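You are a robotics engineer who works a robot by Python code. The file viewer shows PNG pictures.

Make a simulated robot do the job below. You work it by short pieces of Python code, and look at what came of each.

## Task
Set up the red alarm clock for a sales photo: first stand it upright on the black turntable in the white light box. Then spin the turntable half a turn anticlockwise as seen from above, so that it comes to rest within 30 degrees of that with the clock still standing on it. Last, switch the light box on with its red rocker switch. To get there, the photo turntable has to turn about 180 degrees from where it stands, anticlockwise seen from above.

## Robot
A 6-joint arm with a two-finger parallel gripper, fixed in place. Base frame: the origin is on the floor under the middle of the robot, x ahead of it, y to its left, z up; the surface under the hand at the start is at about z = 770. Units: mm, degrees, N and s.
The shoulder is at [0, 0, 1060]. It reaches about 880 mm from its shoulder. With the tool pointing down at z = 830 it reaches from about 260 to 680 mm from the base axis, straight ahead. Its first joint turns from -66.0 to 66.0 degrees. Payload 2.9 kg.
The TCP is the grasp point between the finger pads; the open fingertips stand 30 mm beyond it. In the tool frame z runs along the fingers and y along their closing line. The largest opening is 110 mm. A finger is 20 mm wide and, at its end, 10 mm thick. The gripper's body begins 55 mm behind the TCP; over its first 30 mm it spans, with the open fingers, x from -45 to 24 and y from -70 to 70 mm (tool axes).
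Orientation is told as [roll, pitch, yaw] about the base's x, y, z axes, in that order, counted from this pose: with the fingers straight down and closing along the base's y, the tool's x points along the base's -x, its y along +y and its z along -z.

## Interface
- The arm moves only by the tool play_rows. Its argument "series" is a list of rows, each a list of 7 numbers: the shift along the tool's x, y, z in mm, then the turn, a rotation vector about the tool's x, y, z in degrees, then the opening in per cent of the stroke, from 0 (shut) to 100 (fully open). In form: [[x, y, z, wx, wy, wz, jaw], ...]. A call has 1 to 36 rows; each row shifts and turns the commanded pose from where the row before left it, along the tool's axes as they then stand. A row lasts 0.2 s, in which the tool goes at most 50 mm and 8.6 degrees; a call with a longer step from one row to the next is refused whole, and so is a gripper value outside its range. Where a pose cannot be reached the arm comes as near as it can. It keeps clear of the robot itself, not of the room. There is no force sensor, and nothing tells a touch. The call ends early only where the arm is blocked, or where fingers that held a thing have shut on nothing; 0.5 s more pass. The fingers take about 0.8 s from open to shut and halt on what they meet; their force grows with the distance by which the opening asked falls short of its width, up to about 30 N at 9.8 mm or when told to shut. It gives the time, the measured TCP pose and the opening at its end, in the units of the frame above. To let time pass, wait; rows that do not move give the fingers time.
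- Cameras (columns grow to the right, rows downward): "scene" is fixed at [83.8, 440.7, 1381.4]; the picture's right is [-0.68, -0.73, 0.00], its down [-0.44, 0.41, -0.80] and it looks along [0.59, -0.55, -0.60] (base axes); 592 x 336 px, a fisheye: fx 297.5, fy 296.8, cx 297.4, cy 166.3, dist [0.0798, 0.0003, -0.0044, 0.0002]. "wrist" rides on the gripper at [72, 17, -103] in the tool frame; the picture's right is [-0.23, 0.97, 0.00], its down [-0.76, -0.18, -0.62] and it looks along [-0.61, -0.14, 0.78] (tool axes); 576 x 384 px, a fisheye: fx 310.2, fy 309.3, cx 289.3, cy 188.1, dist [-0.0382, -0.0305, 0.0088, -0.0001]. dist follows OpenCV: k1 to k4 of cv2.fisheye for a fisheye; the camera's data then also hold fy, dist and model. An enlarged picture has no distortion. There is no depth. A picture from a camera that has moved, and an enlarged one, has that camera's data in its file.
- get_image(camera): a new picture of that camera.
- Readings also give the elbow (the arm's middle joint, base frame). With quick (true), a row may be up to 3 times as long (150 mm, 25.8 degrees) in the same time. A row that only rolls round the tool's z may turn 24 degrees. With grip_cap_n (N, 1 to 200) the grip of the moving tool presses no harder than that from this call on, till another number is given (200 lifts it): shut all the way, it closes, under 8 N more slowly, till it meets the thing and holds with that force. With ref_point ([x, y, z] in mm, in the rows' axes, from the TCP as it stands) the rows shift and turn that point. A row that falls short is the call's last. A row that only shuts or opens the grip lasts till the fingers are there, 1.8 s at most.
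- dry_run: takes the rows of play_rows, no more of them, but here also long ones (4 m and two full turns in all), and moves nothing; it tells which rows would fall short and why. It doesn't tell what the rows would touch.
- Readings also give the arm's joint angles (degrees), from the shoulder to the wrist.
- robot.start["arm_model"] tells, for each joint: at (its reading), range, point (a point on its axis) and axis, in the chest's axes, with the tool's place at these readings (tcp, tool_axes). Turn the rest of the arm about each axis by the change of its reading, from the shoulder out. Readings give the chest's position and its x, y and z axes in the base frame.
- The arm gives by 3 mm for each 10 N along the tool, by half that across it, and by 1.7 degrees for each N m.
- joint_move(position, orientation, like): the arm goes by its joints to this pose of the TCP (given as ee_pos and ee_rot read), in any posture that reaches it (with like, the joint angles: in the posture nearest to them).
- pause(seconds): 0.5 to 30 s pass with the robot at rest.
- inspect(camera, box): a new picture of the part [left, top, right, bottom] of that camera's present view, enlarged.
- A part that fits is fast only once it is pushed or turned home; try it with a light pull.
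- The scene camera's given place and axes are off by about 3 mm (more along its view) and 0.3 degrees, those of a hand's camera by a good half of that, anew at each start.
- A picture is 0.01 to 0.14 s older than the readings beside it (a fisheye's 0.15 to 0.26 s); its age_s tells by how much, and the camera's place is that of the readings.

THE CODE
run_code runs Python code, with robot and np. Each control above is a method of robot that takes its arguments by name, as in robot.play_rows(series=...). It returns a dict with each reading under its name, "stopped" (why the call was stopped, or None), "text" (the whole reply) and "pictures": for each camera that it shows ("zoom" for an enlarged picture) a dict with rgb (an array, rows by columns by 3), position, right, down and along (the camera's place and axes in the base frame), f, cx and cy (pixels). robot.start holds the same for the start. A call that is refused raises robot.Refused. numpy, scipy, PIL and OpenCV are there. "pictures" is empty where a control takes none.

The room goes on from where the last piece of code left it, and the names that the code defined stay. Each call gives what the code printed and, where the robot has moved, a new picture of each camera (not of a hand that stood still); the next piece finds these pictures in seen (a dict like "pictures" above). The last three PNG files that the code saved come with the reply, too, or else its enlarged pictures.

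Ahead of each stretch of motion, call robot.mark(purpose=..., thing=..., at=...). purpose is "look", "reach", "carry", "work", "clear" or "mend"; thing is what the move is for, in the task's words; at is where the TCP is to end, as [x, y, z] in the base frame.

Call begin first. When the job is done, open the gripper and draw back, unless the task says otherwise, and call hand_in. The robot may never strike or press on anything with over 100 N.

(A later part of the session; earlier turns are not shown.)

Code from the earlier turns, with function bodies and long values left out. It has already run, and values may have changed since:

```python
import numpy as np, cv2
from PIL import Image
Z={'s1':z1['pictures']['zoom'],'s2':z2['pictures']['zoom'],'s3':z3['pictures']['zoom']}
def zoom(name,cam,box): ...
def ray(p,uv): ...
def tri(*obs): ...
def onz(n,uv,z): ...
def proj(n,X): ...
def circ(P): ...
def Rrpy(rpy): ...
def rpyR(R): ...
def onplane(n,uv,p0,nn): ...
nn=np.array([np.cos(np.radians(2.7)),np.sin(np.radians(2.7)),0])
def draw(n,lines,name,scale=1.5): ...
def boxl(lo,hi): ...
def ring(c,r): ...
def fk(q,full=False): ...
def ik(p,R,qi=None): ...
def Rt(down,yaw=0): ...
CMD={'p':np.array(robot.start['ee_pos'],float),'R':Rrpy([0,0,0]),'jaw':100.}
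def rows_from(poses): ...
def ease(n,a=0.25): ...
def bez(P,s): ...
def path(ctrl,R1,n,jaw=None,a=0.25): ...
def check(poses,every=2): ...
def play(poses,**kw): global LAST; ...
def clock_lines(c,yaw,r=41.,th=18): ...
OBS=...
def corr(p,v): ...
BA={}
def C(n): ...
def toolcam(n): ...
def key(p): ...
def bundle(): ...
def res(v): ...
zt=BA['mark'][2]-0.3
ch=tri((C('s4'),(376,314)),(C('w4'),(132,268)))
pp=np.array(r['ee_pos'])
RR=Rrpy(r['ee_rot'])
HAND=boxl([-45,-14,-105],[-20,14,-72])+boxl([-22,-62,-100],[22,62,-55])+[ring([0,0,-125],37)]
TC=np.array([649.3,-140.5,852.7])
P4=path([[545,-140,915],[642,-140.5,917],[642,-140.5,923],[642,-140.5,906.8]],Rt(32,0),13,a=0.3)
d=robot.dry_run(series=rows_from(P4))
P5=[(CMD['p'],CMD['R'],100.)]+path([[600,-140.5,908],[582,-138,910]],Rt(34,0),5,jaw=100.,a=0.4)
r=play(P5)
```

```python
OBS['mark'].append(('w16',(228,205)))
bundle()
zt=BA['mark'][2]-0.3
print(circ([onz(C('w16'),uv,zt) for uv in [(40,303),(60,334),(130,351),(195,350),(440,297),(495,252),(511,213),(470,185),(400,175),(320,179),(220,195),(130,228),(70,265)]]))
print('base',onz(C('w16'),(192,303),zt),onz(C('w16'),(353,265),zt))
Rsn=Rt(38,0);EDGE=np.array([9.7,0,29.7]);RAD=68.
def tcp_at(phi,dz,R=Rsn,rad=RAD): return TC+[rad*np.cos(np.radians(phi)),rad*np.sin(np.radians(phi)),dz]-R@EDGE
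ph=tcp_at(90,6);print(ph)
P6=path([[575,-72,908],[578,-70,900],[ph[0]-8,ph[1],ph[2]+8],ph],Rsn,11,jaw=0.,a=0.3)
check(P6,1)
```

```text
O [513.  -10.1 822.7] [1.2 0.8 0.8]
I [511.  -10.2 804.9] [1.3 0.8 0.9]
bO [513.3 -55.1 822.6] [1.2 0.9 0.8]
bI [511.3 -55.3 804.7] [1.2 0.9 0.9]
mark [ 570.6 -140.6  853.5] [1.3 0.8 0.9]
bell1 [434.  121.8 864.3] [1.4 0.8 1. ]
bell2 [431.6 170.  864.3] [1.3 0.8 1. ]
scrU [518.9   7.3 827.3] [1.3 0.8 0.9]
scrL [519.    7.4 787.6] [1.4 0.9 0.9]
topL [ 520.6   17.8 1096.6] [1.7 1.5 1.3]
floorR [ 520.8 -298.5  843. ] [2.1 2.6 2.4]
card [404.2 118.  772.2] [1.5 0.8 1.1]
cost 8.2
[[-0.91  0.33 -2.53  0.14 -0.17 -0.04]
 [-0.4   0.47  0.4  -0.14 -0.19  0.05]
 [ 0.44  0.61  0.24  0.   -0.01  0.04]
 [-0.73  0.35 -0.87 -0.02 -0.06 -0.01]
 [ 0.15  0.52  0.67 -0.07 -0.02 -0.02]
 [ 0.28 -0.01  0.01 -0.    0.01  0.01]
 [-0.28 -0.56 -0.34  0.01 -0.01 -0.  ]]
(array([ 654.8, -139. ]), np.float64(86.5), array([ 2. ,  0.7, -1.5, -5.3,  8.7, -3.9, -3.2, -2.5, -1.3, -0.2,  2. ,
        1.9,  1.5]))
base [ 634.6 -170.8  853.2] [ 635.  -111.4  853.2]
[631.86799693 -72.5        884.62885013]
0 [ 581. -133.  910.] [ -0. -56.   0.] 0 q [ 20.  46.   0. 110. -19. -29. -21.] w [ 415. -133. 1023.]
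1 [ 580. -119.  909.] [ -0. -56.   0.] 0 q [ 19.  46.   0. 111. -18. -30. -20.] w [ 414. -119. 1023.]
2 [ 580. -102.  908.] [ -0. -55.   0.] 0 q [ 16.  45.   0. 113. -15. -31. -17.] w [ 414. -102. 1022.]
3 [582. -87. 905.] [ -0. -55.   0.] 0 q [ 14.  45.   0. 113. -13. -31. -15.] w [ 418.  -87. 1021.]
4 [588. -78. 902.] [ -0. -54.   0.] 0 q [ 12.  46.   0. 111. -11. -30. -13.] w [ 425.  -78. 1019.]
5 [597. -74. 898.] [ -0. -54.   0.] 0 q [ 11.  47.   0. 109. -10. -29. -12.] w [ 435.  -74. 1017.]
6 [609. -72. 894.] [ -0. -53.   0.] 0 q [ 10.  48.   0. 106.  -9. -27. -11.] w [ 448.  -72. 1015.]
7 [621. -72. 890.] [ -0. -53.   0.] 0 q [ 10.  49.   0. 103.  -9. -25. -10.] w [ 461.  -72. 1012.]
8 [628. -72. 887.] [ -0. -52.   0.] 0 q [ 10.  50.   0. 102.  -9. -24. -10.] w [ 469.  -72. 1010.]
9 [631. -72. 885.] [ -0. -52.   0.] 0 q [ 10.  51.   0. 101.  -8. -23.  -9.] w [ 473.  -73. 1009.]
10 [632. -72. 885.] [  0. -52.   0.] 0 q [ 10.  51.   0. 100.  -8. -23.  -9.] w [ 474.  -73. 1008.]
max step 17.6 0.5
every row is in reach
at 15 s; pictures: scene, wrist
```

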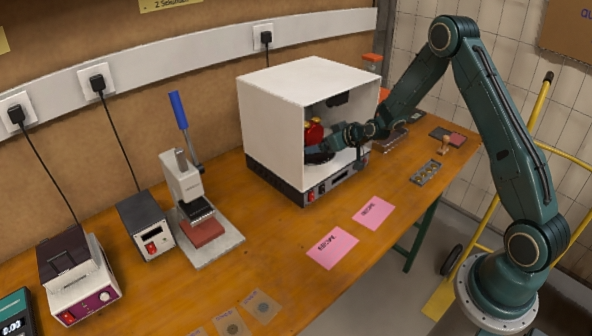

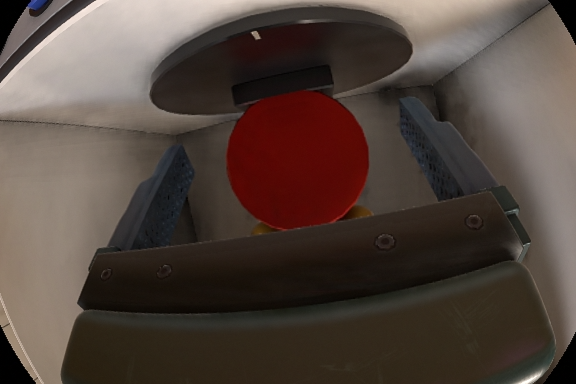

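```python
TC=np.array([649.3,-140.6,854.2])
ph=tcp_at(90,5)
P6=path([[573,-74,908],[575,-70,901],[ph[0]-8,ph[1],ph[2]+8],ph],Rsn,13,jaw=0.,a=0.3)
robot.mark(purpose='reach',thing='black turntable',at=[float(a) for a in tcp_at(90,0).round()])
r=play(P6,grip_cap_n=200)
zoom('w17','wrist',[215,65,375,205]);Image.fromarray(Z['w17']['rgb']).save('a.png')
Z['W4']=robot.get_image(camera='wrist')['pictures']['wrist']
draw(C('W4'),[ring(TC,85)],'b.png',1.6)
zoom('s14','scene',[290,80,390,180]);Image.fromarray(Z['s14']['rgb']).save('c.png')
```

```text
time: 18.1
ee_pos: [632.0, -71.4, 886.0]
ee_rot: [-0.2, -52.0, 0.1]
opening: 0.2
joint angles: [9.7, 50.9, 0.0, 100.3, -8.2, -22.6, -9.2]
elbow: [299.4, -49.5, 1270.4]
joints allow a turn about the tool's z of: [180.0, -160.0]
chest position: [0.6, 0.0, 1060.5]
chest axes: [[1.0, 0.0, 0.0], [0.0, 1.0, 0.0], [0.0, 0.0, 1.0]]
stopped None cmd [631.9 -72.6 885.1] [  0. -52.   0.] err [0.1 1.2 0.9]
w17 3.29 times; it has an f, cx and cy of its own {'position': array([505.7, -55.2, 891.1]), 'right': array([0.1394, 0.9742, 0.1775]), 'down': array([-0.0226, -0.1762,  0.9841]), 'along': array([ 0.99  , -0.1411, -0.0026]), 'f': 1019.2, 'cx': 266.2, 'cy': 482.2, 'age_s': 0.197, 'rgb': (576, 576, 3)}
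s14 5.65 times; it has an f, cx and cy of its own {'position': array([  83.7,  440.7, 1381.4]), 'right': array([-0.6812, -0.7321,  0.    ]), 'down': array([-0.4368,  0.4064, -0.8026]), 'along': array([ 0.5876, -0.5467, -0.5966]), 'f': 1681.5, 'cx': 43.0, 'cy': 512.2, 'age_s': 0.185, 'rgb': (592, 592, 3)}
at 18 s; pictures: scene, wrist, a.png, b.png, c.png
```

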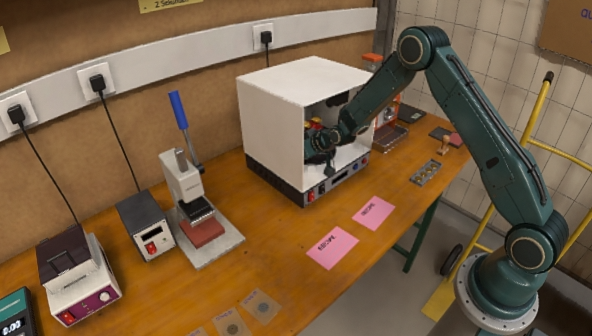

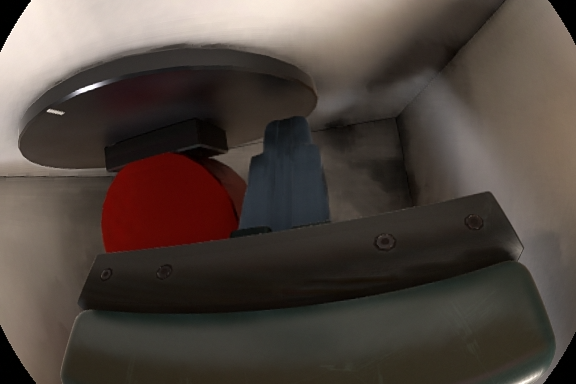

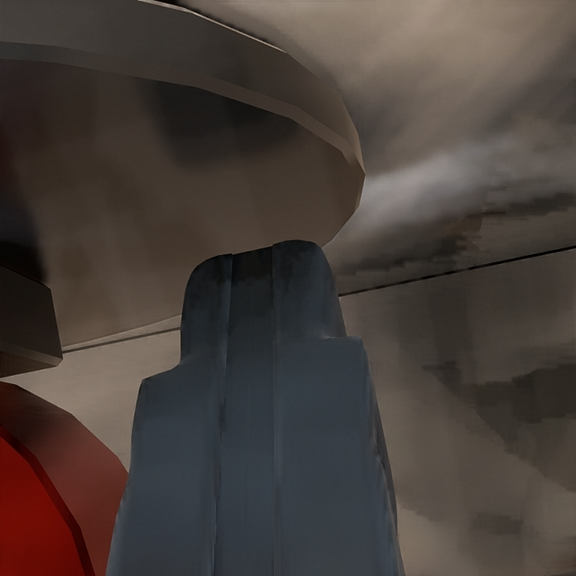

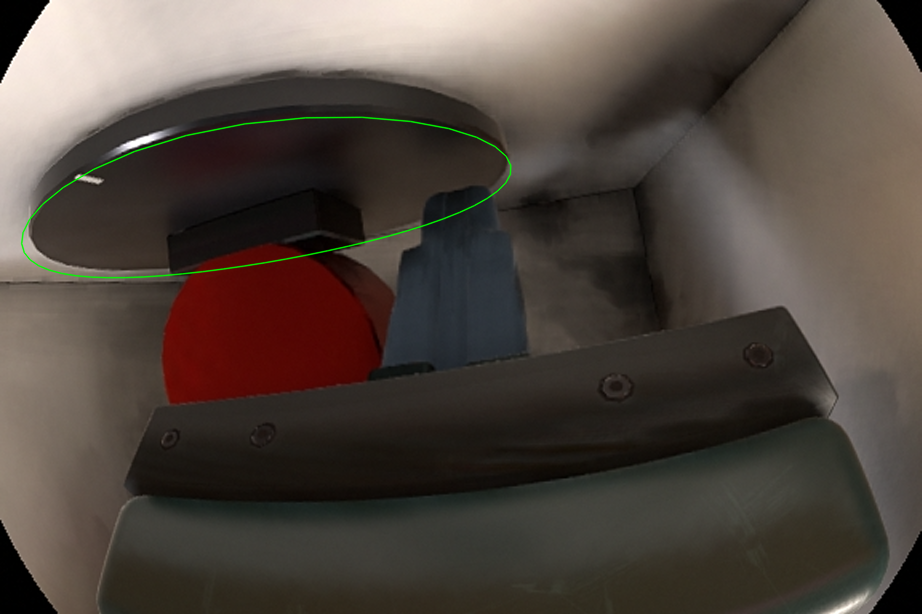

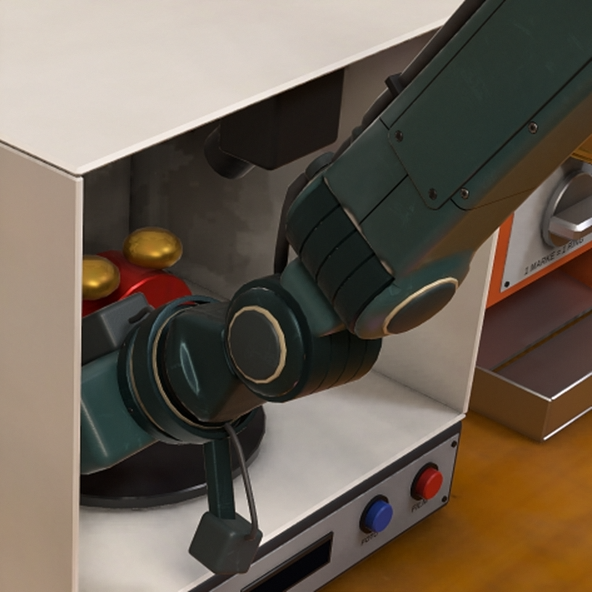

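```python
def camat(n,p,R):
    q=corr(toolcam(n),BA['wrist']);q['position']=p+R@q['position']
    for k in ('right','down','along'): q[k]=R@q[k]
    return q
zoom('w18','wrist',[30,90,85,135]);Image.fromarray(Z['w18']['rgb']).save('a.png')
cam=camat('W4',CMD['p'],CMD['R']);print(cam['position'],C('W4')['position'])
g=Z['W4']['rgb'][105:120,44:68].astype(float).sum(2);w=np.clip(g-0.5*(g.max()+np.median(g)),0,None);yy,xx=np.mgrid[105:120,44:68];muv=((w*xx).sum()/w.sum(),(w*yy).sum()/w.sum());print(muv)
for z in (851,852,853,854,855):
    print(z,onz(cam,muv,z+.3),onz(cam,(105,147.5),z),onz(cam,(196,118),z),onz(cam,(225,130),z))
draw(cam,[ring([649.3,-140.6,852.7],85),[CMD['p']+CMD['R']@EDGE]],'b.png',1.6)
c17=camat('w17',CMD['p'],CMD['R'])
draw(c17,[ring([649.3,-140.6,852.7],85),[CMD['p']+CMD['R']@EDGE]],'c.png',1)
```

```text
w18 3.90 times; it has an f, cx and cy of its own {'position': array([505.7, -55.2, 891.1]), 'right': array([0.1394, 0.9742, 0.1775]), 'down': array([-0.0226, -0.1762,  0.9841]), 'along': array([ 0.99  , -0.1411, -0.0026]), 'f': 1208.3, 'cx': 1556.7, 'cy': 711.0, 'age_s': 0.197, 'rgb': (576, 576, 3)}
[506.70477928 -56.12962002 892.19685   ] [506.028249   -55.72922608 891.49318926]
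(np.float64(54.241229768450395), np.float64(111.43796948811276))
851 [ 573.3 -141.5  851.3] [ 638.6 -173.2  851. ] [ 639.3 -113.3  851. ] [ 678.5 -112.6  851. ]
852 [ 571.7 -139.5  852.3] [ 635.4 -170.4  852. ] [ 636.1 -112.   852. ] [ 674.4 -111.2  852. ]
853 [ 570.1 -137.4  853.3] [ 632.2 -167.5  853. ] [ 632.9 -110.6  853. ] [ 670.2 -109.8  853. ]
854 [ 568.4 -135.3  854.3] [ 629.  -164.7  854. ] [ 629.7 -109.2  854. ] [ 666.  -108.5  854. ]
855 [ 566.8 -133.2  855.3] [ 625.8 -161.9  855. ] [ 626.4 -107.8  855. ] [ 661.9 -107.1  855. ]
at 18 s; pictures: a.png, b.png, c.png
```

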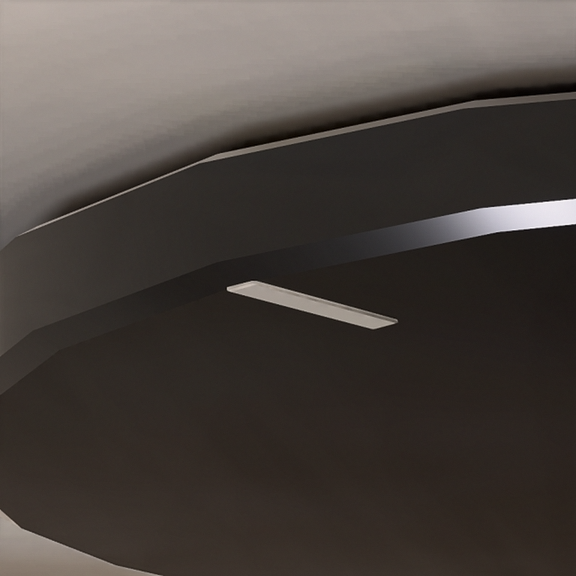

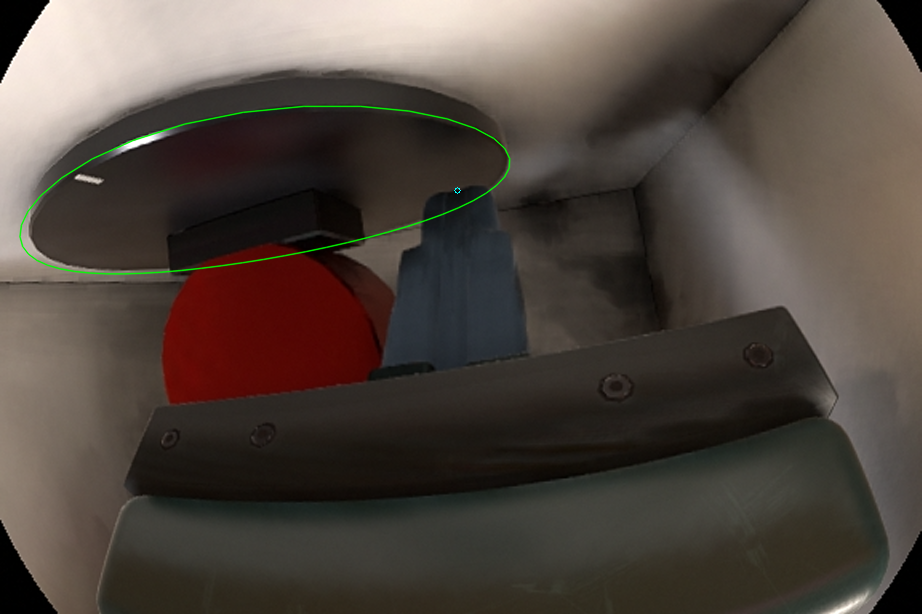

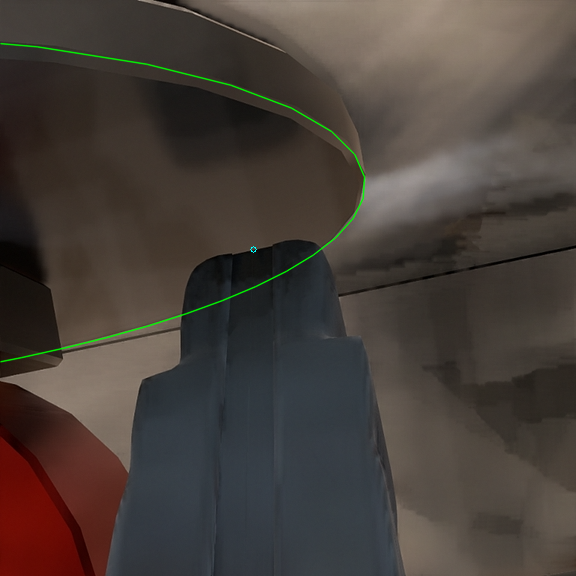

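```python
TC=np.array([650.0,-140.7,852.8])
robot.mark(purpose='work',thing='black turntable',at=[float(a) for a in tcp_at(270,0).round()])
r=play(path([tcp_at(90,-2)],Rsn,3,a=0.4))
Z['W5']=robot.get_image(camera='wrist')['pictures']['wrist']
zoom('w19','wrist',[30,90,85,135]);Image.fromarray(Z['w19']['rgb']).save('a.png')
zoom('w20','wrist',[215,65,375,205]);Image.fromarray(Z['w20']['rgb']).save('b.png')
```

```text
time: 18.9
ee_pos: [635.2, -72.7, 880.1]
ee_rot: [-0.2, -52.4, 0.2]
opening: 0.2
joint angles: [9.7, 51.9, 0.0, 99.8, -8.2, -23.5, -9.3]
elbow: [302.0, -50.6, 1265.5]
joints allow a turn about the tool's z of: [180.0, -160.0]
chest position: [0.5, 0.0, 1060.5]
chest axes: [[1.0, 0.0, 0.0001], [0.0, 1.0, 0.0], [-0.0001, 0.0, 1.0]]
stopped None cmd [632.6 -72.7 876.7] [  0. -52.   0.] err [ 2.6 -0.   3.4]
w19 3.90 times; it has an f, cx and cy of its own {'position': array([508.7, -55.9, 885.8]), 'right': array([0.1395, 0.974 , 0.1787]), 'down': array([-0.029 , -0.1763,  0.9839]), 'along': array([ 0.9898, -0.1424,  0.0037]), 'f': 1208.3, 'cx': 1556.7, 'cy': 711.0, 'age_s': 0.211, 'rgb': (576, 576, 3)}
w20 3.29 times; it has an f, cx and cy of its own {'position': array([508.7, -55.9, 885.8]), 'right': array([0.1395, 0.974 , 0.1787]), 'down': array([-0.029 , -0.1763,  0.9839]), 'along': array([ 0.9898, -0.1424,  0.0037]), 'f': 1019.2, 'cx': 266.2, 'cy': 482.2, 'age_s': 0.211, 'rgb': (576, 576, 3)}
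at 19 s; pictures: scene, wrist, a.png, b.png
```

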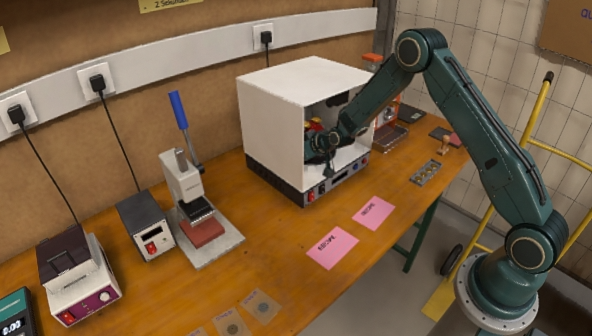

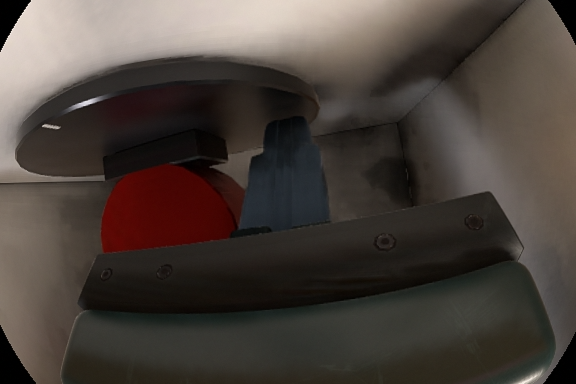

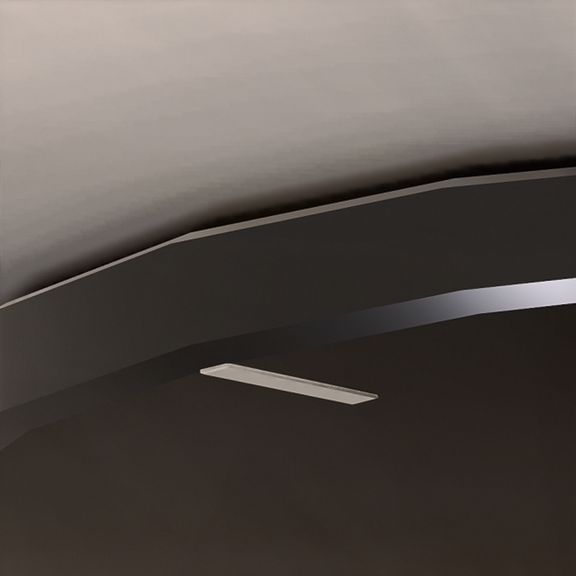

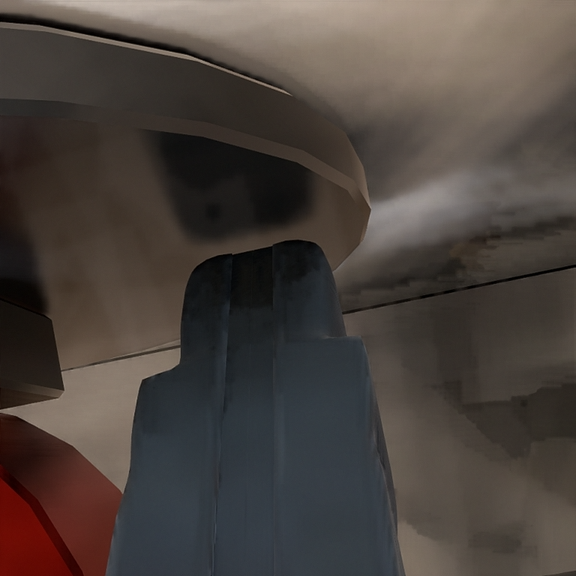

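```python
P7=[(tcp_at(90+180*s,-2),Rsn,0.) for s in ease(24,0.2)]
d=robot.dry_run(series=rows_from(P7));print(d['text'])
if 'every row' in d['text']:
    robot.mark(purpose='work',thing='black turntable',at=[float(a) for a in tcp_at(270,0).round()])
    r=play(P7)
    zoom('s15','scene',[290,90,380,180]);Image.fromarray(Z['s15']['rgb']).save('a.png')
    Z['W6']=robot.get_image(camera='wrist')['pictures']['wrist']
    draw(C('W6'),[ring(TC,85)],'b.png',1.6)
```

```text
every row is in reach
time: 23.9
ee_pos: [634.2, -209.2, 881.0]
ee_rot: [-0.2, -52.4, 0.2]
opening: 0.2
joint angles: [26.1, 55.9, 0.0, 89.8, -21.0, -14.3, -22.1]
elbow: [285.7, -142.0, 1242.0]
joints allow a turn about the tool's z of: [190.0, -150.0]
chest position: [0.5, 0.0, 1060.5]
chest axes: [[1.0, 0.0, 0.0001], [0.0, 1.0, 0.0], [-0.0001, 0.0, 1.0]]
stopped None cmd [ 632.6 -208.7  876.7] [  0. -52.   0.] err [ 1.6 -0.5  4.3]
s15 6.34 times; it has an f, cx and cy of its own {'position': array([  83.7,  440.7, 1381.4]), 'right': array([-0.6812, -0.7321,  0.    ]), 'down': array([-0.4367,  0.4063, -0.8026]), 'along': array([ 0.5876, -0.5467, -0.5965]), 'f': 1887.6, 'cx': 47.8, 'cy': 503.3, 'age_s': 0.198, 'rgb': (592, 592, 3)}
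at 24 s; pictures: scene, wrist, a.png, b.png
```

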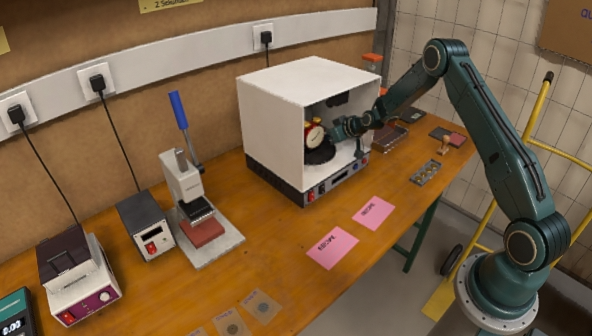

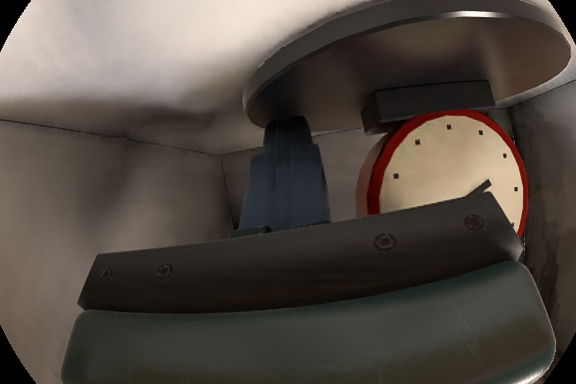

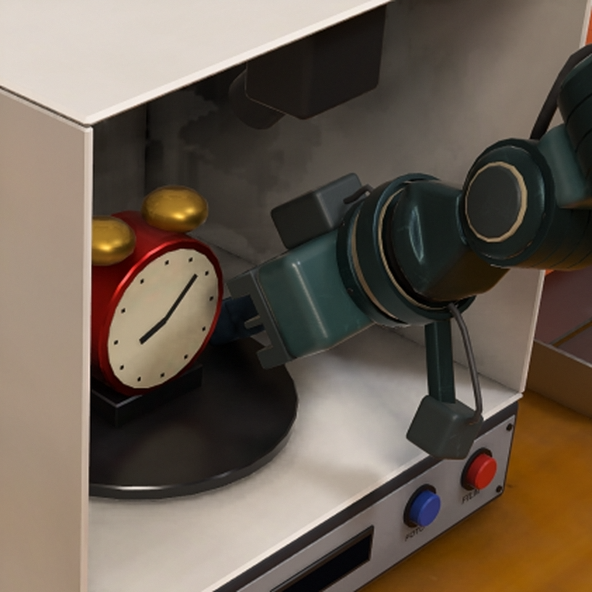

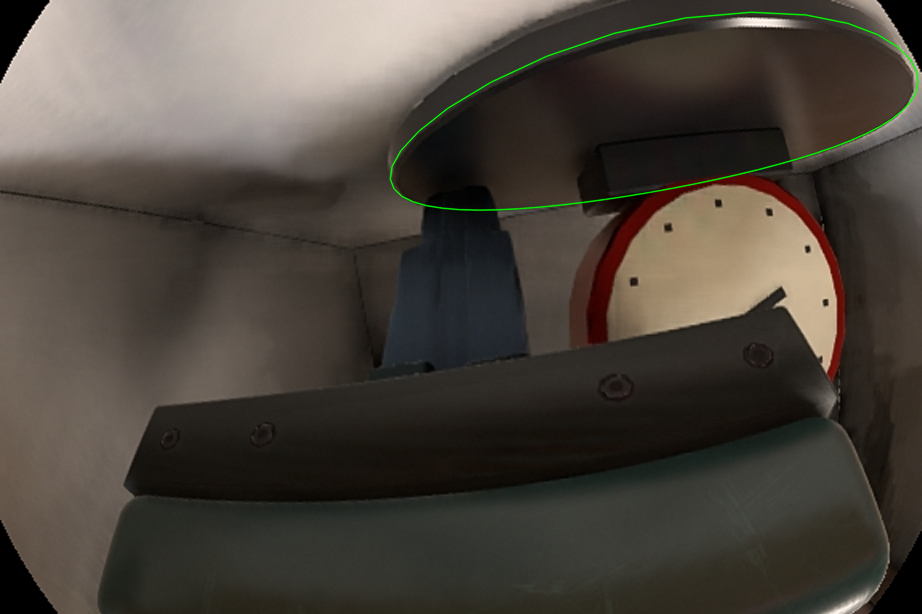

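```python
a=onz(C('s15'),(114,429),854);b=onz(C('s15'),(202,385),854);print(a,b,np.degrees(np.arctan2(-(a-b)[0],(a-b)[1])))
a=onz(C('W6'),(373,90),854.5);b=onz(C('W6'),(488,80),854.5);print(a,b,np.degrees(np.arctan2(-(a-b)[0],(a-b)[1])))
for nm,u7,u11,u3 in [('low -y',(325,232),(329,235),(416,69)),('low +y',(416,212),(434,212),(457,61)),('mid -y',(343,310),(372,320),None),('top -y',(349,391),(393,412),None),('top +y',(440,374),(496,393),None)]:
    o=[(C('w7'),u7),(C('w11'),u11)]+([(C('w3'),u3)] if u3 else [])
    print(nm,tri(*o))
```

```text
[ 631.1 -108.4  854. ] [ 629.1 -169.7  854. ] -1.8686937143723035
[ 628.  -169.6  854.5] [ 632.  -111.1  854.5] 176.08842818747135
low -y (array([509.7, -19.2, 799. ]), [0.3, 0.2, 0.5])
low +y (array([510. ,  -1.1, 799. ]), [0.0, 0.1, 0.1])
mid -y (array([512.9, -18.6, 813.3]), [0.2, 0.2])
top -y (array([513.8, -19.6, 828.5]), [0.0, 0.0])
top +y (array([514.3,  -1.9, 828.6]), [0.0, 0.0])
at 24 s; pictures: none, as the robot has not moved
```

```python
Rsw=Rt(38,0);UE=np.array([-9.7,0,29.7])
def tcp_sw(x,y=-10.2,z=803.): return np.array([x,y,z])-Rsw@UE
pre=tcp_sw(500);print(pre)
save=dict(CMD)
lift=[(CMD['p']+[0,0,dz],Rsn,0.) for dz in (3,8)]
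CMD['p']=lift[-1][0]
P8=lift+path([[632,-208.7,915],[560,-215,900],[450,-170,910],[450,-30,880],[445,-10.2,815],pre],Rsw,17,a=0.25)
CMD.update(save)
check(P8,1)
```

```text
[470.62416431 -10.2        813.64144151]
0 [ 633. -209.  880.] [  0. -52.   0.] 0 q [ 26.  56.   0.  90. -21. -14. -22.] w [ 474. -209. 1004.]
1 [ 633. -209.  885.] [  0. -52.   0.] 0 q [ 26.  55.   0.  90. -21. -13. -22.] w [ 474. -209. 1009.]
2 [ 632. -209.  886.] [  0. -52.   0.] 0 q [ 26.  55.   0.  90. -21. -13. -22.] w [ 474. -209. 1010.]
3 [ 631. -209.  891.] [  0. -52.   0.] 0 q [ 26.  54.   0.  91. -21. -13. -22.] w [ 473. -209. 1014.]
4 [ 625. -209.  896.] [  0. -52.   0.] 0 q [ 27.  53.   0.  92. -21. -13. -22.] w [ 467. -209. 1020.]
5 [ 611. -207.  900.] [  0. -52.   0.] 0 q [ 27.  51.   0.  96. -22. -15. -23.] w [ 453. -207. 1024.]
6 [ 588. -202.  903.] [  0. -52.   0.] 0 q [ 28.  49.   0. 101. -23. -17. -25.] w [ 430. -202. 1027.]
7 [ 561. -190.  902.] [  0. -52.   0.] 0 q [ 28.  46.   0. 108. -24. -21. -28.] w [ 402. -190. 1026.]
8 [ 533. -172.  900.] [  0. -52.   0.] 0 q [ 28.  44.   0. 116. -25. -26. -30.] w [ 374. -172. 1023.]
9 [ 507. -148.  894.] [  0. -52.   0.] 0 q [ 27.  43.   0. 122. -25. -32. -31.] w [ 348. -148. 1018.]
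10 [ 485. -120.  886.] [  0. -52.   0.] 0 q [ 24.  43.   0. 128. -24. -38. -31.] w [ 327. -120. 1009.]
11 [470. -90. 874.] [  0. -52.   0.] 0 q [ 20.  44.   0. 133. -23. -45. -29.] w [311. -90. 998.]
12 [460. -62. 860.] [  0. -52.   0.] 0 q [ 15.  46.   0. 135. -19. -51. -25.] w [301. -62. 984.]
13 [456. -38. 845.] [  0. -52.   0.] 0 q [ 10.  49.   0. 136. -14. -55. -18.] w [297. -38. 969.]
14 [457. -21. 830.] [  0. -52.   0.] 0 q [  6.  51.   0. 135.  -9. -58. -11.] w [298. -21. 954.]
15 [461. -13. 820.] [  0. -52.   0.] 0 q [  4.  53.   0. 134.  -5. -59.  -7.] w [302. -13. 944.]
16 [466. -11. 815.] [  0. -52.   0.] 0 q [  3.  54.   0. 133.  -4. -59.  -5.] w [307. -11. 939.]
17 [469. -10. 814.] [  0. -52.   0.] 0 q [  3.  54.   0. 132.  -4. -58.  -5.] w [311. -10. 938.]
18 [471. -10. 814.] [  0. -52.   0.] 0 q [  3.  54.   0. 132.  -4. -58.  -5.] w [312. -10. 937.]
max step 36.3 0.0
every row is in reach
at 24 s; pictures: scene, wrist
```

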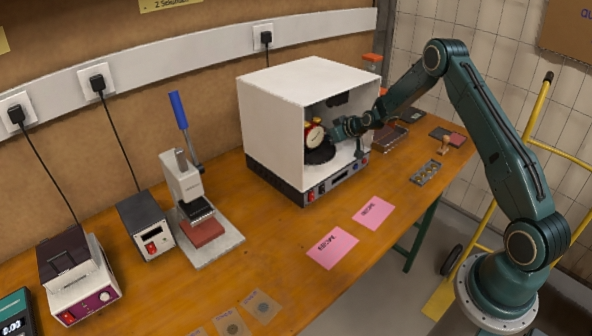

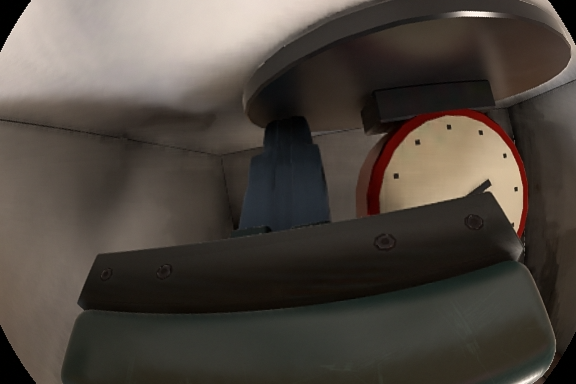

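```python
robot.mark(purpose='reach',thing='red rocker switch',at=[float(a) for a in tcp_sw(510.5).round()])
r=play(P8)
zoom('w21','wrist',[225,65,355,185]);Image.fromarray(Z['w21']['rgb']).save('a.png')
zoom('s16','scene',[295,175,340,215]);Image.fromarray(Z['s16']['rgb']).save('b.png')
zoom('s17','scene',[295,105,350,170]);Image.fromarray(Z['s17']['rgb']).save('c.png')
```

```text
time: 28.1
ee_pos: [472.8, -9.3, 813.2]
ee_rot: [-0.2, -52.0, 0.1]
opening: 0.2
joint angles: [2.3, 54.2, 0.0, 131.3, -3.2, -57.5, -4.2]
elbow: [314.8, -13.4, 1251.1]
joints allow a turn about the tool's z of: [170.0, -170.0]
chest position: [0.6, 0.0, 1060.5]
chest axes: [[1.0, 0.0, 0.0], [0.0, 1.0, 0.0], [0.0, 0.0, 1.0]]
stopped None cmd [470.6 -10.2 813.6] [  0. -52.   0.] err [ 2.2  0.9 -0.4]
w21 4.09 times; it has an f, cx and cy of its own {'position': array([346.3,   9.1, 819.3]), 'right': array([0.1408, 0.9742, 0.1762]), 'down': array([-0.0219, -0.1749,  0.9843]), 'along': array([ 0.9898, -0.1424, -0.0032]), 'f': 1267.7, 'cx': 284.7, 'cy': 567.9, 'age_s': 0.196, 'rgb': (576, 576, 3)}
s16 7.42 times; it has an f, cx and cy of its own {'position': array([  83.7,  440.7, 1381.4]), 'right': array([-0.6812, -0.7321,  0.    ]), 'down': array([-0.4368,  0.4064, -0.8026]), 'along': array([ 0.5876, -0.5467, -0.5966]), 'f': 2208.4, 'cx': 144.8, 'cy': 79.7, 'age_s': 0.184, 'rgb': (592, 592, 3)}
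s17 7.42 times; it has an f, cx and cy of its own {'position': array([  83.7,  440.7, 1381.4]), 'right': array([-0.6812, -0.7321,  0.    ]), 'down': array([-0.4368,  0.4064, -0.8026]), 'along': array([ 0.5876, -0.5467, -0.5966]), 'f': 2208.4, 'cx': 105.9, 'cy': 514.4, 'age_s': 0.184, 'rgb': (592, 592, 3)}
at 28 s; pictures: scene, wrist, a.png, b.png, c.png
```

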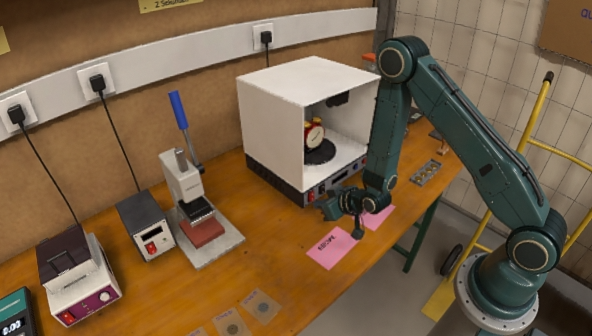

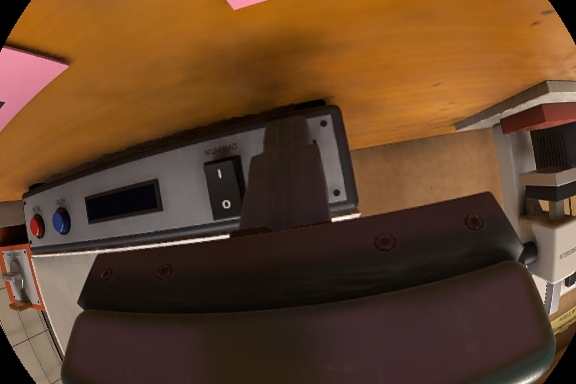

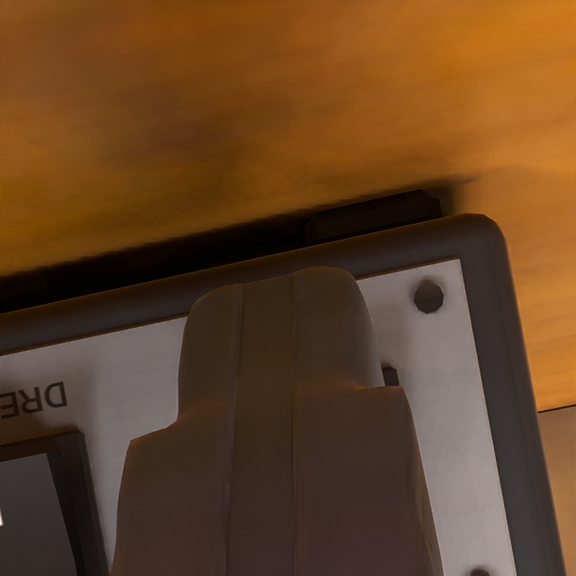

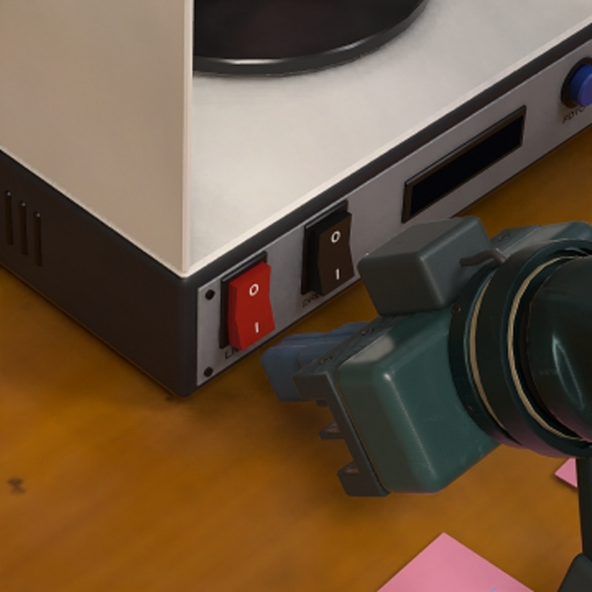

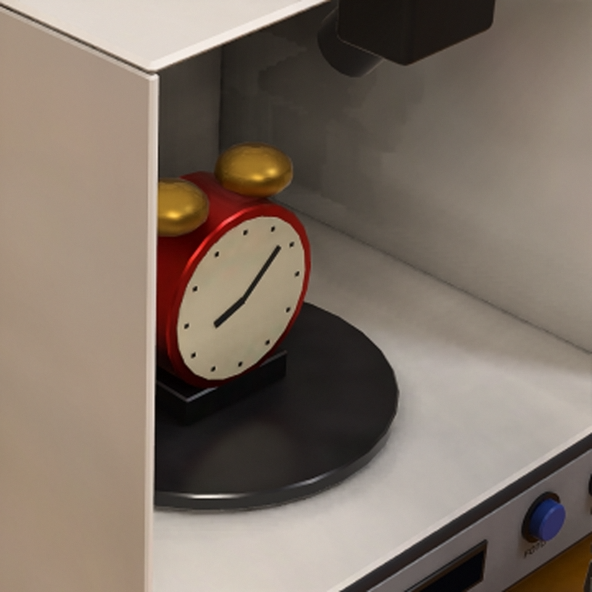

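```python
cam=camat('w21',CMD['p'],CMD['R'])
print(onplane(cam,(428,296),BA['scrL'],np.array([1.,0,0])).round(1),BA['scrL'].round(1))
cam=camat(seen['wrist'],CMD['p'],CMD['R'])
print(onplane(cam,(226.5,204),BA['bO'],np.array([1.,0,0])).round(1),BA['bO'].round(1))
draw(C('s16'),[l@CMD['R'].T+CMD['p'] for l in boxl([-10,-10,10],[10,10,30])]+[[[510.7,-19,803],[510.7,-1,803]]],'a.png',1.5)
```

```text
[519.    7.1 787.6] [519.    7.4 787.6]
[513.3 -55.5 822.8] [513.3 -55.1 822.6]
at 28 s; pictures: a.png
```

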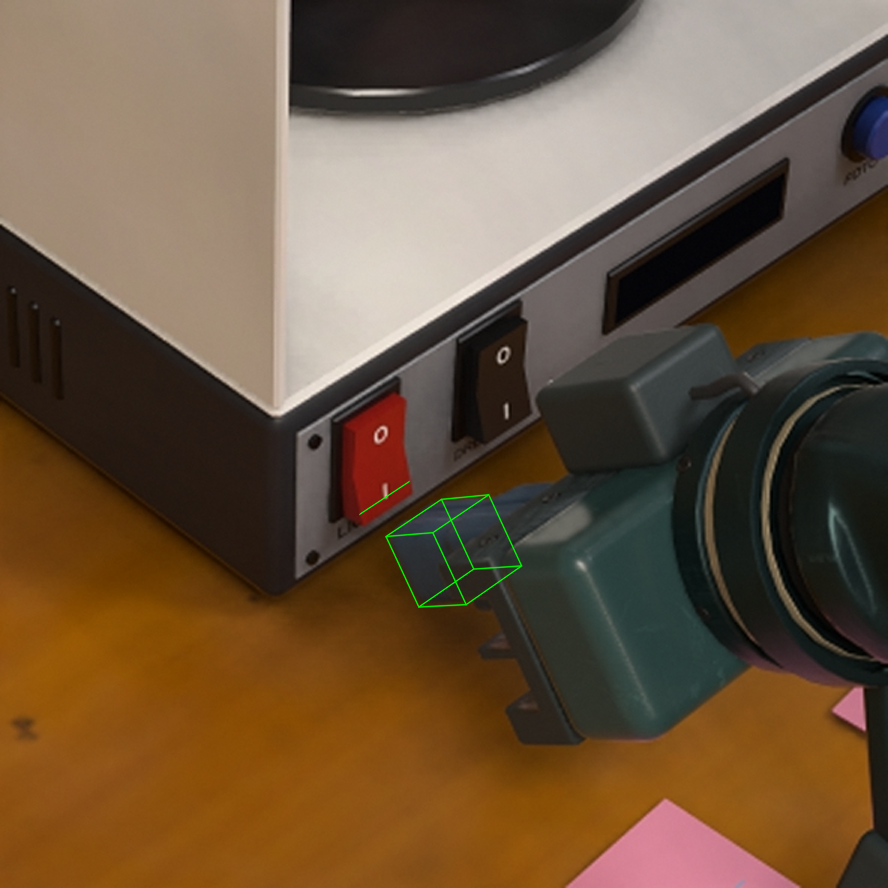

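```python
pe=tcp_sw(515,-10.4,803.3)
robot.mark(purpose='work',thing='red rocker switch',at=[float(a) for a in pe.round()])
r=play(path([pe],Rsw,5,a=0.4))
zoom('s18','scene',[295,175,340,215]);Image.fromarray(Z['s18']['rgb']).save('a.png')
```

```text
time: 29.2
ee_pos: [482.3, -9.1, 814.7]
ee_rot: [-0.3, -51.8, 0.0]
opening: 0.2
joint angles: [2.2, 54.0, 0.0, 129.2, -2.8, -55.0, -3.7]
elbow: [315.6, -12.1, 1250.8]
joints allow a turn about the tool's z of: [170.0, -170.0]
chest position: [0.4, 0.0, 1060.5]
chest axes: [[1.0, 0.0, 0.0002], [0.0, 1.0, 0.0], [-0.0002, 0.0, 1.0]]
stopped None cmd [485.6 -10.4 813.9] [  0. -52.   0.] err [-3.3  1.3  0.8]
s18 7.42 times; it has an f, cx and cy of its own {'position': array([  83.5,  440.6, 1381.4]), 'right': array([-6.812e-01, -7.321e-01, -1.000e-04]), 'down': array([-0.4366,  0.4064, -0.8027]), 'along': array([ 0.5877, -0.5467, -0.5964]), 'f': 2208.4, 'cx': 144.8, 'cy': 79.7, 'age_s': 0.18, 'rgb': (592, 592, 3)}
at 29 s; pictures: scene, wrist, a.png
```

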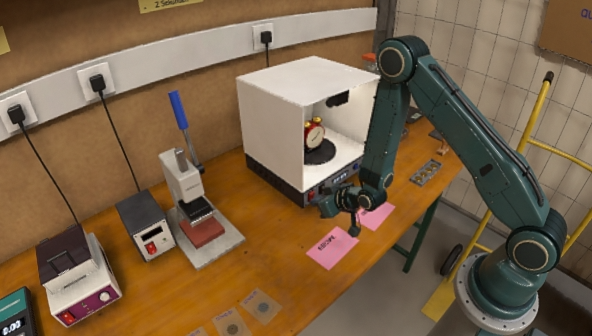

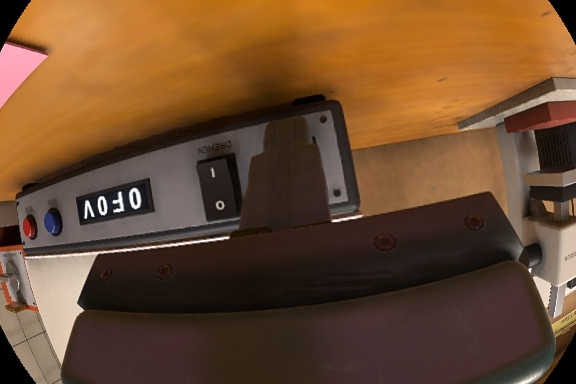

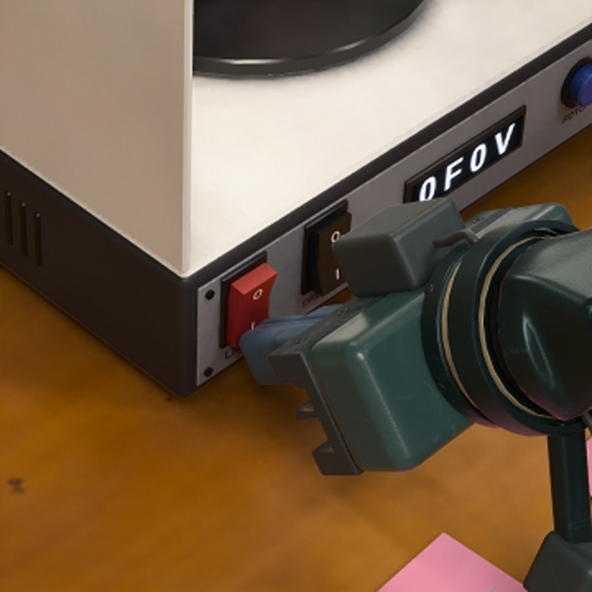

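```python
P9=path([[440,-10.4,816],[415,-10.4,860],[405,-10.4,940]],Rt(50,0),9,jaw=lambda s:0. if s<0.3 else 100.,a=0.3)
d=robot.dry_run(series=rows_from(P9));print(d['text'])
if 'every row' in d['text']:
    robot.mark(purpose='clear',thing='red rocker switch',at=[405,-10,940])
    r=play(P9)
    zoom('s19','scene',[225,45,405,220]);Image.fromarray(Z['s19']['rgb']).save('a.png')
    zoom('s20','scene',[295,105,350,170]);Image.fromarray(Z['s20']['rgb']).save('b.png')
    zoom('s21','scene',[295,175,340,215]);Image.fromarray(Z['s21']['rgb']).save('c.png')
```

```text
every row is in reach
time: 31.3
ee_pos: [406.3, -10.0, 939.7]
ee_rot: [-0.1, -39.9, -0.1]
opening: 109.8
joint angles: [2.2, 22.4, 0.0, 142.3, -1.4, -24.5, -2.3]
elbow: [163.6, -5.3, 1391.1]
joints allow a turn about the tool's z of: [170.0, -170.0]
chest position: [0.6, 0.0, 1060.5]
chest axes: [[1.0, 0.0, 0.0], [0.0, 1.0, 0.0], [0.0, 0.0, 1.0]]
stopped None cmd [405.  -10.4 940. ] [  0. -40.   0.] err [ 1.3  0.4 -0.3]
s19 3.06 times; it has an f, cx and cy of its own {'position': array([  83.8,  440.7, 1381.4]), 'right': array([-0.6812, -0.7321,  0.    ]), 'down': array([-0.4368,  0.4064, -0.8026]), 'along': array([ 0.5876, -0.5467, -0.5966]), 'f': 911.3, 'cx': 235.1, 'cy': 411.2, 'age_s': 0.173, 'rgb': (592, 592, 3)}
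s20 7.42 times; it has an f, cx and cy of its own {'position': array([  83.8,  440.7, 1381.4]), 'right': array([-0.6812, -0.7321,  0.    ]), 'down': array([-0.4368,  0.4064, -0.8026]), 'along': array([ 0.5876, -0.5467, -0.5966]), 'f': 2208.4, 'cx': 105.9, 'cy': 514.4, 'age_s': 0.173, 'rgb': (592, 592, 3)}
s21 7.42 times; it has an f, cx and cy of its own {'position': array([  83.8,  440.7, 1381.4]), 'right': array([-0.6812, -0.7321,  0.    ]), 'down': array([-0.4368,  0.4064, -0.8026]), 'along': array([ 0.5876, -0.5467, -0.5966]), 'f': 2208.4, 'cx': 144.8, 'cy': 79.7, 'age_s': 0.173, 'rgb': (592, 592, 3)}
at 31 s; pictures: scene, wrist, a.png, b.png, c.png
```

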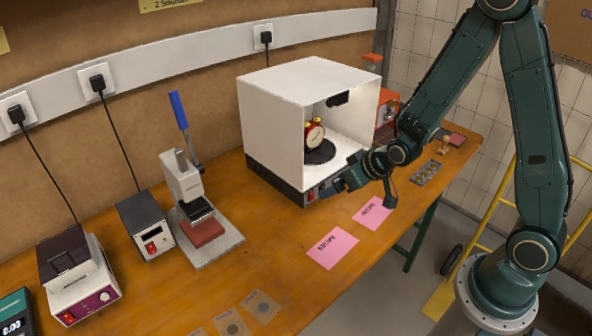

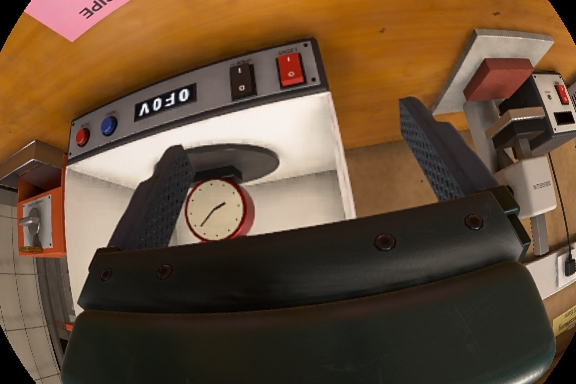

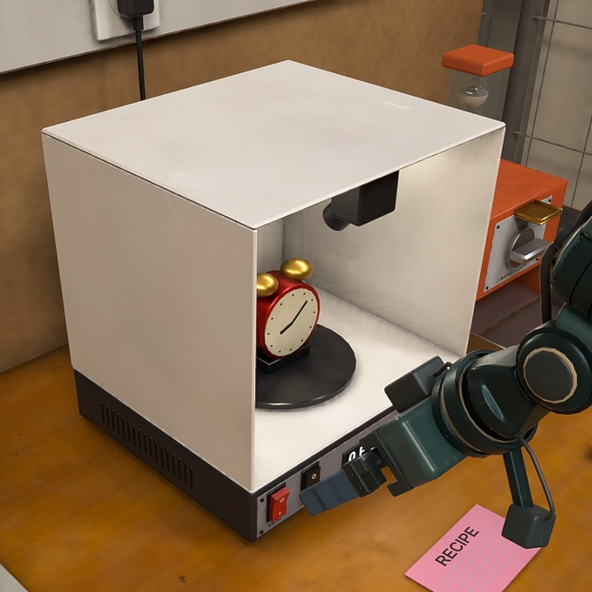

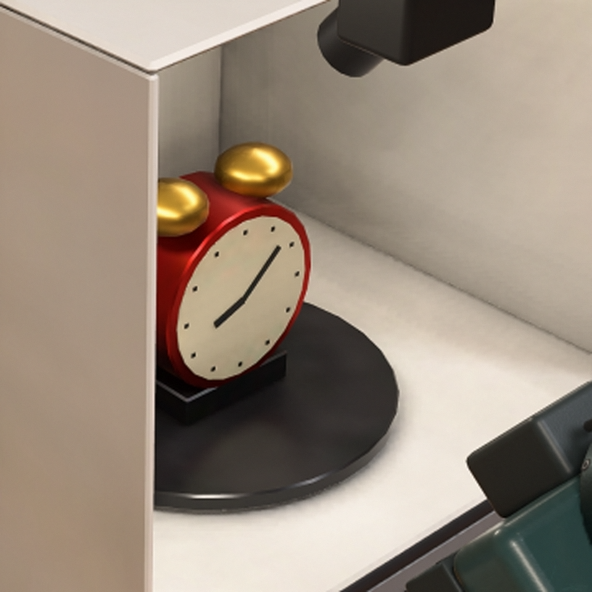

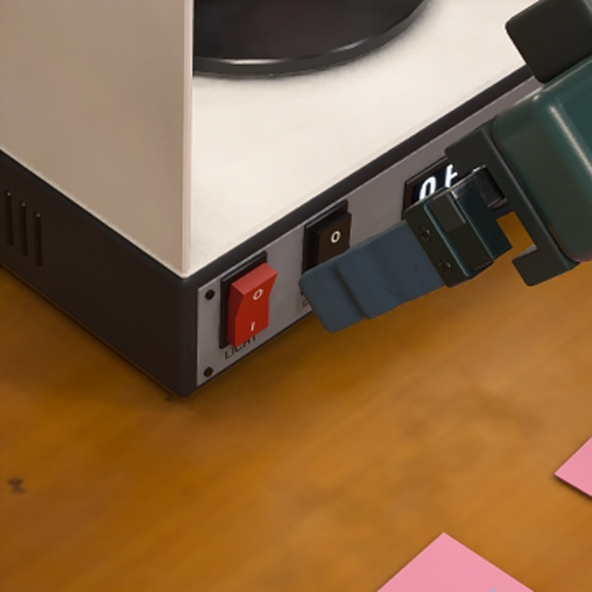

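Request:
hand_in()

```text
Handed in.
```

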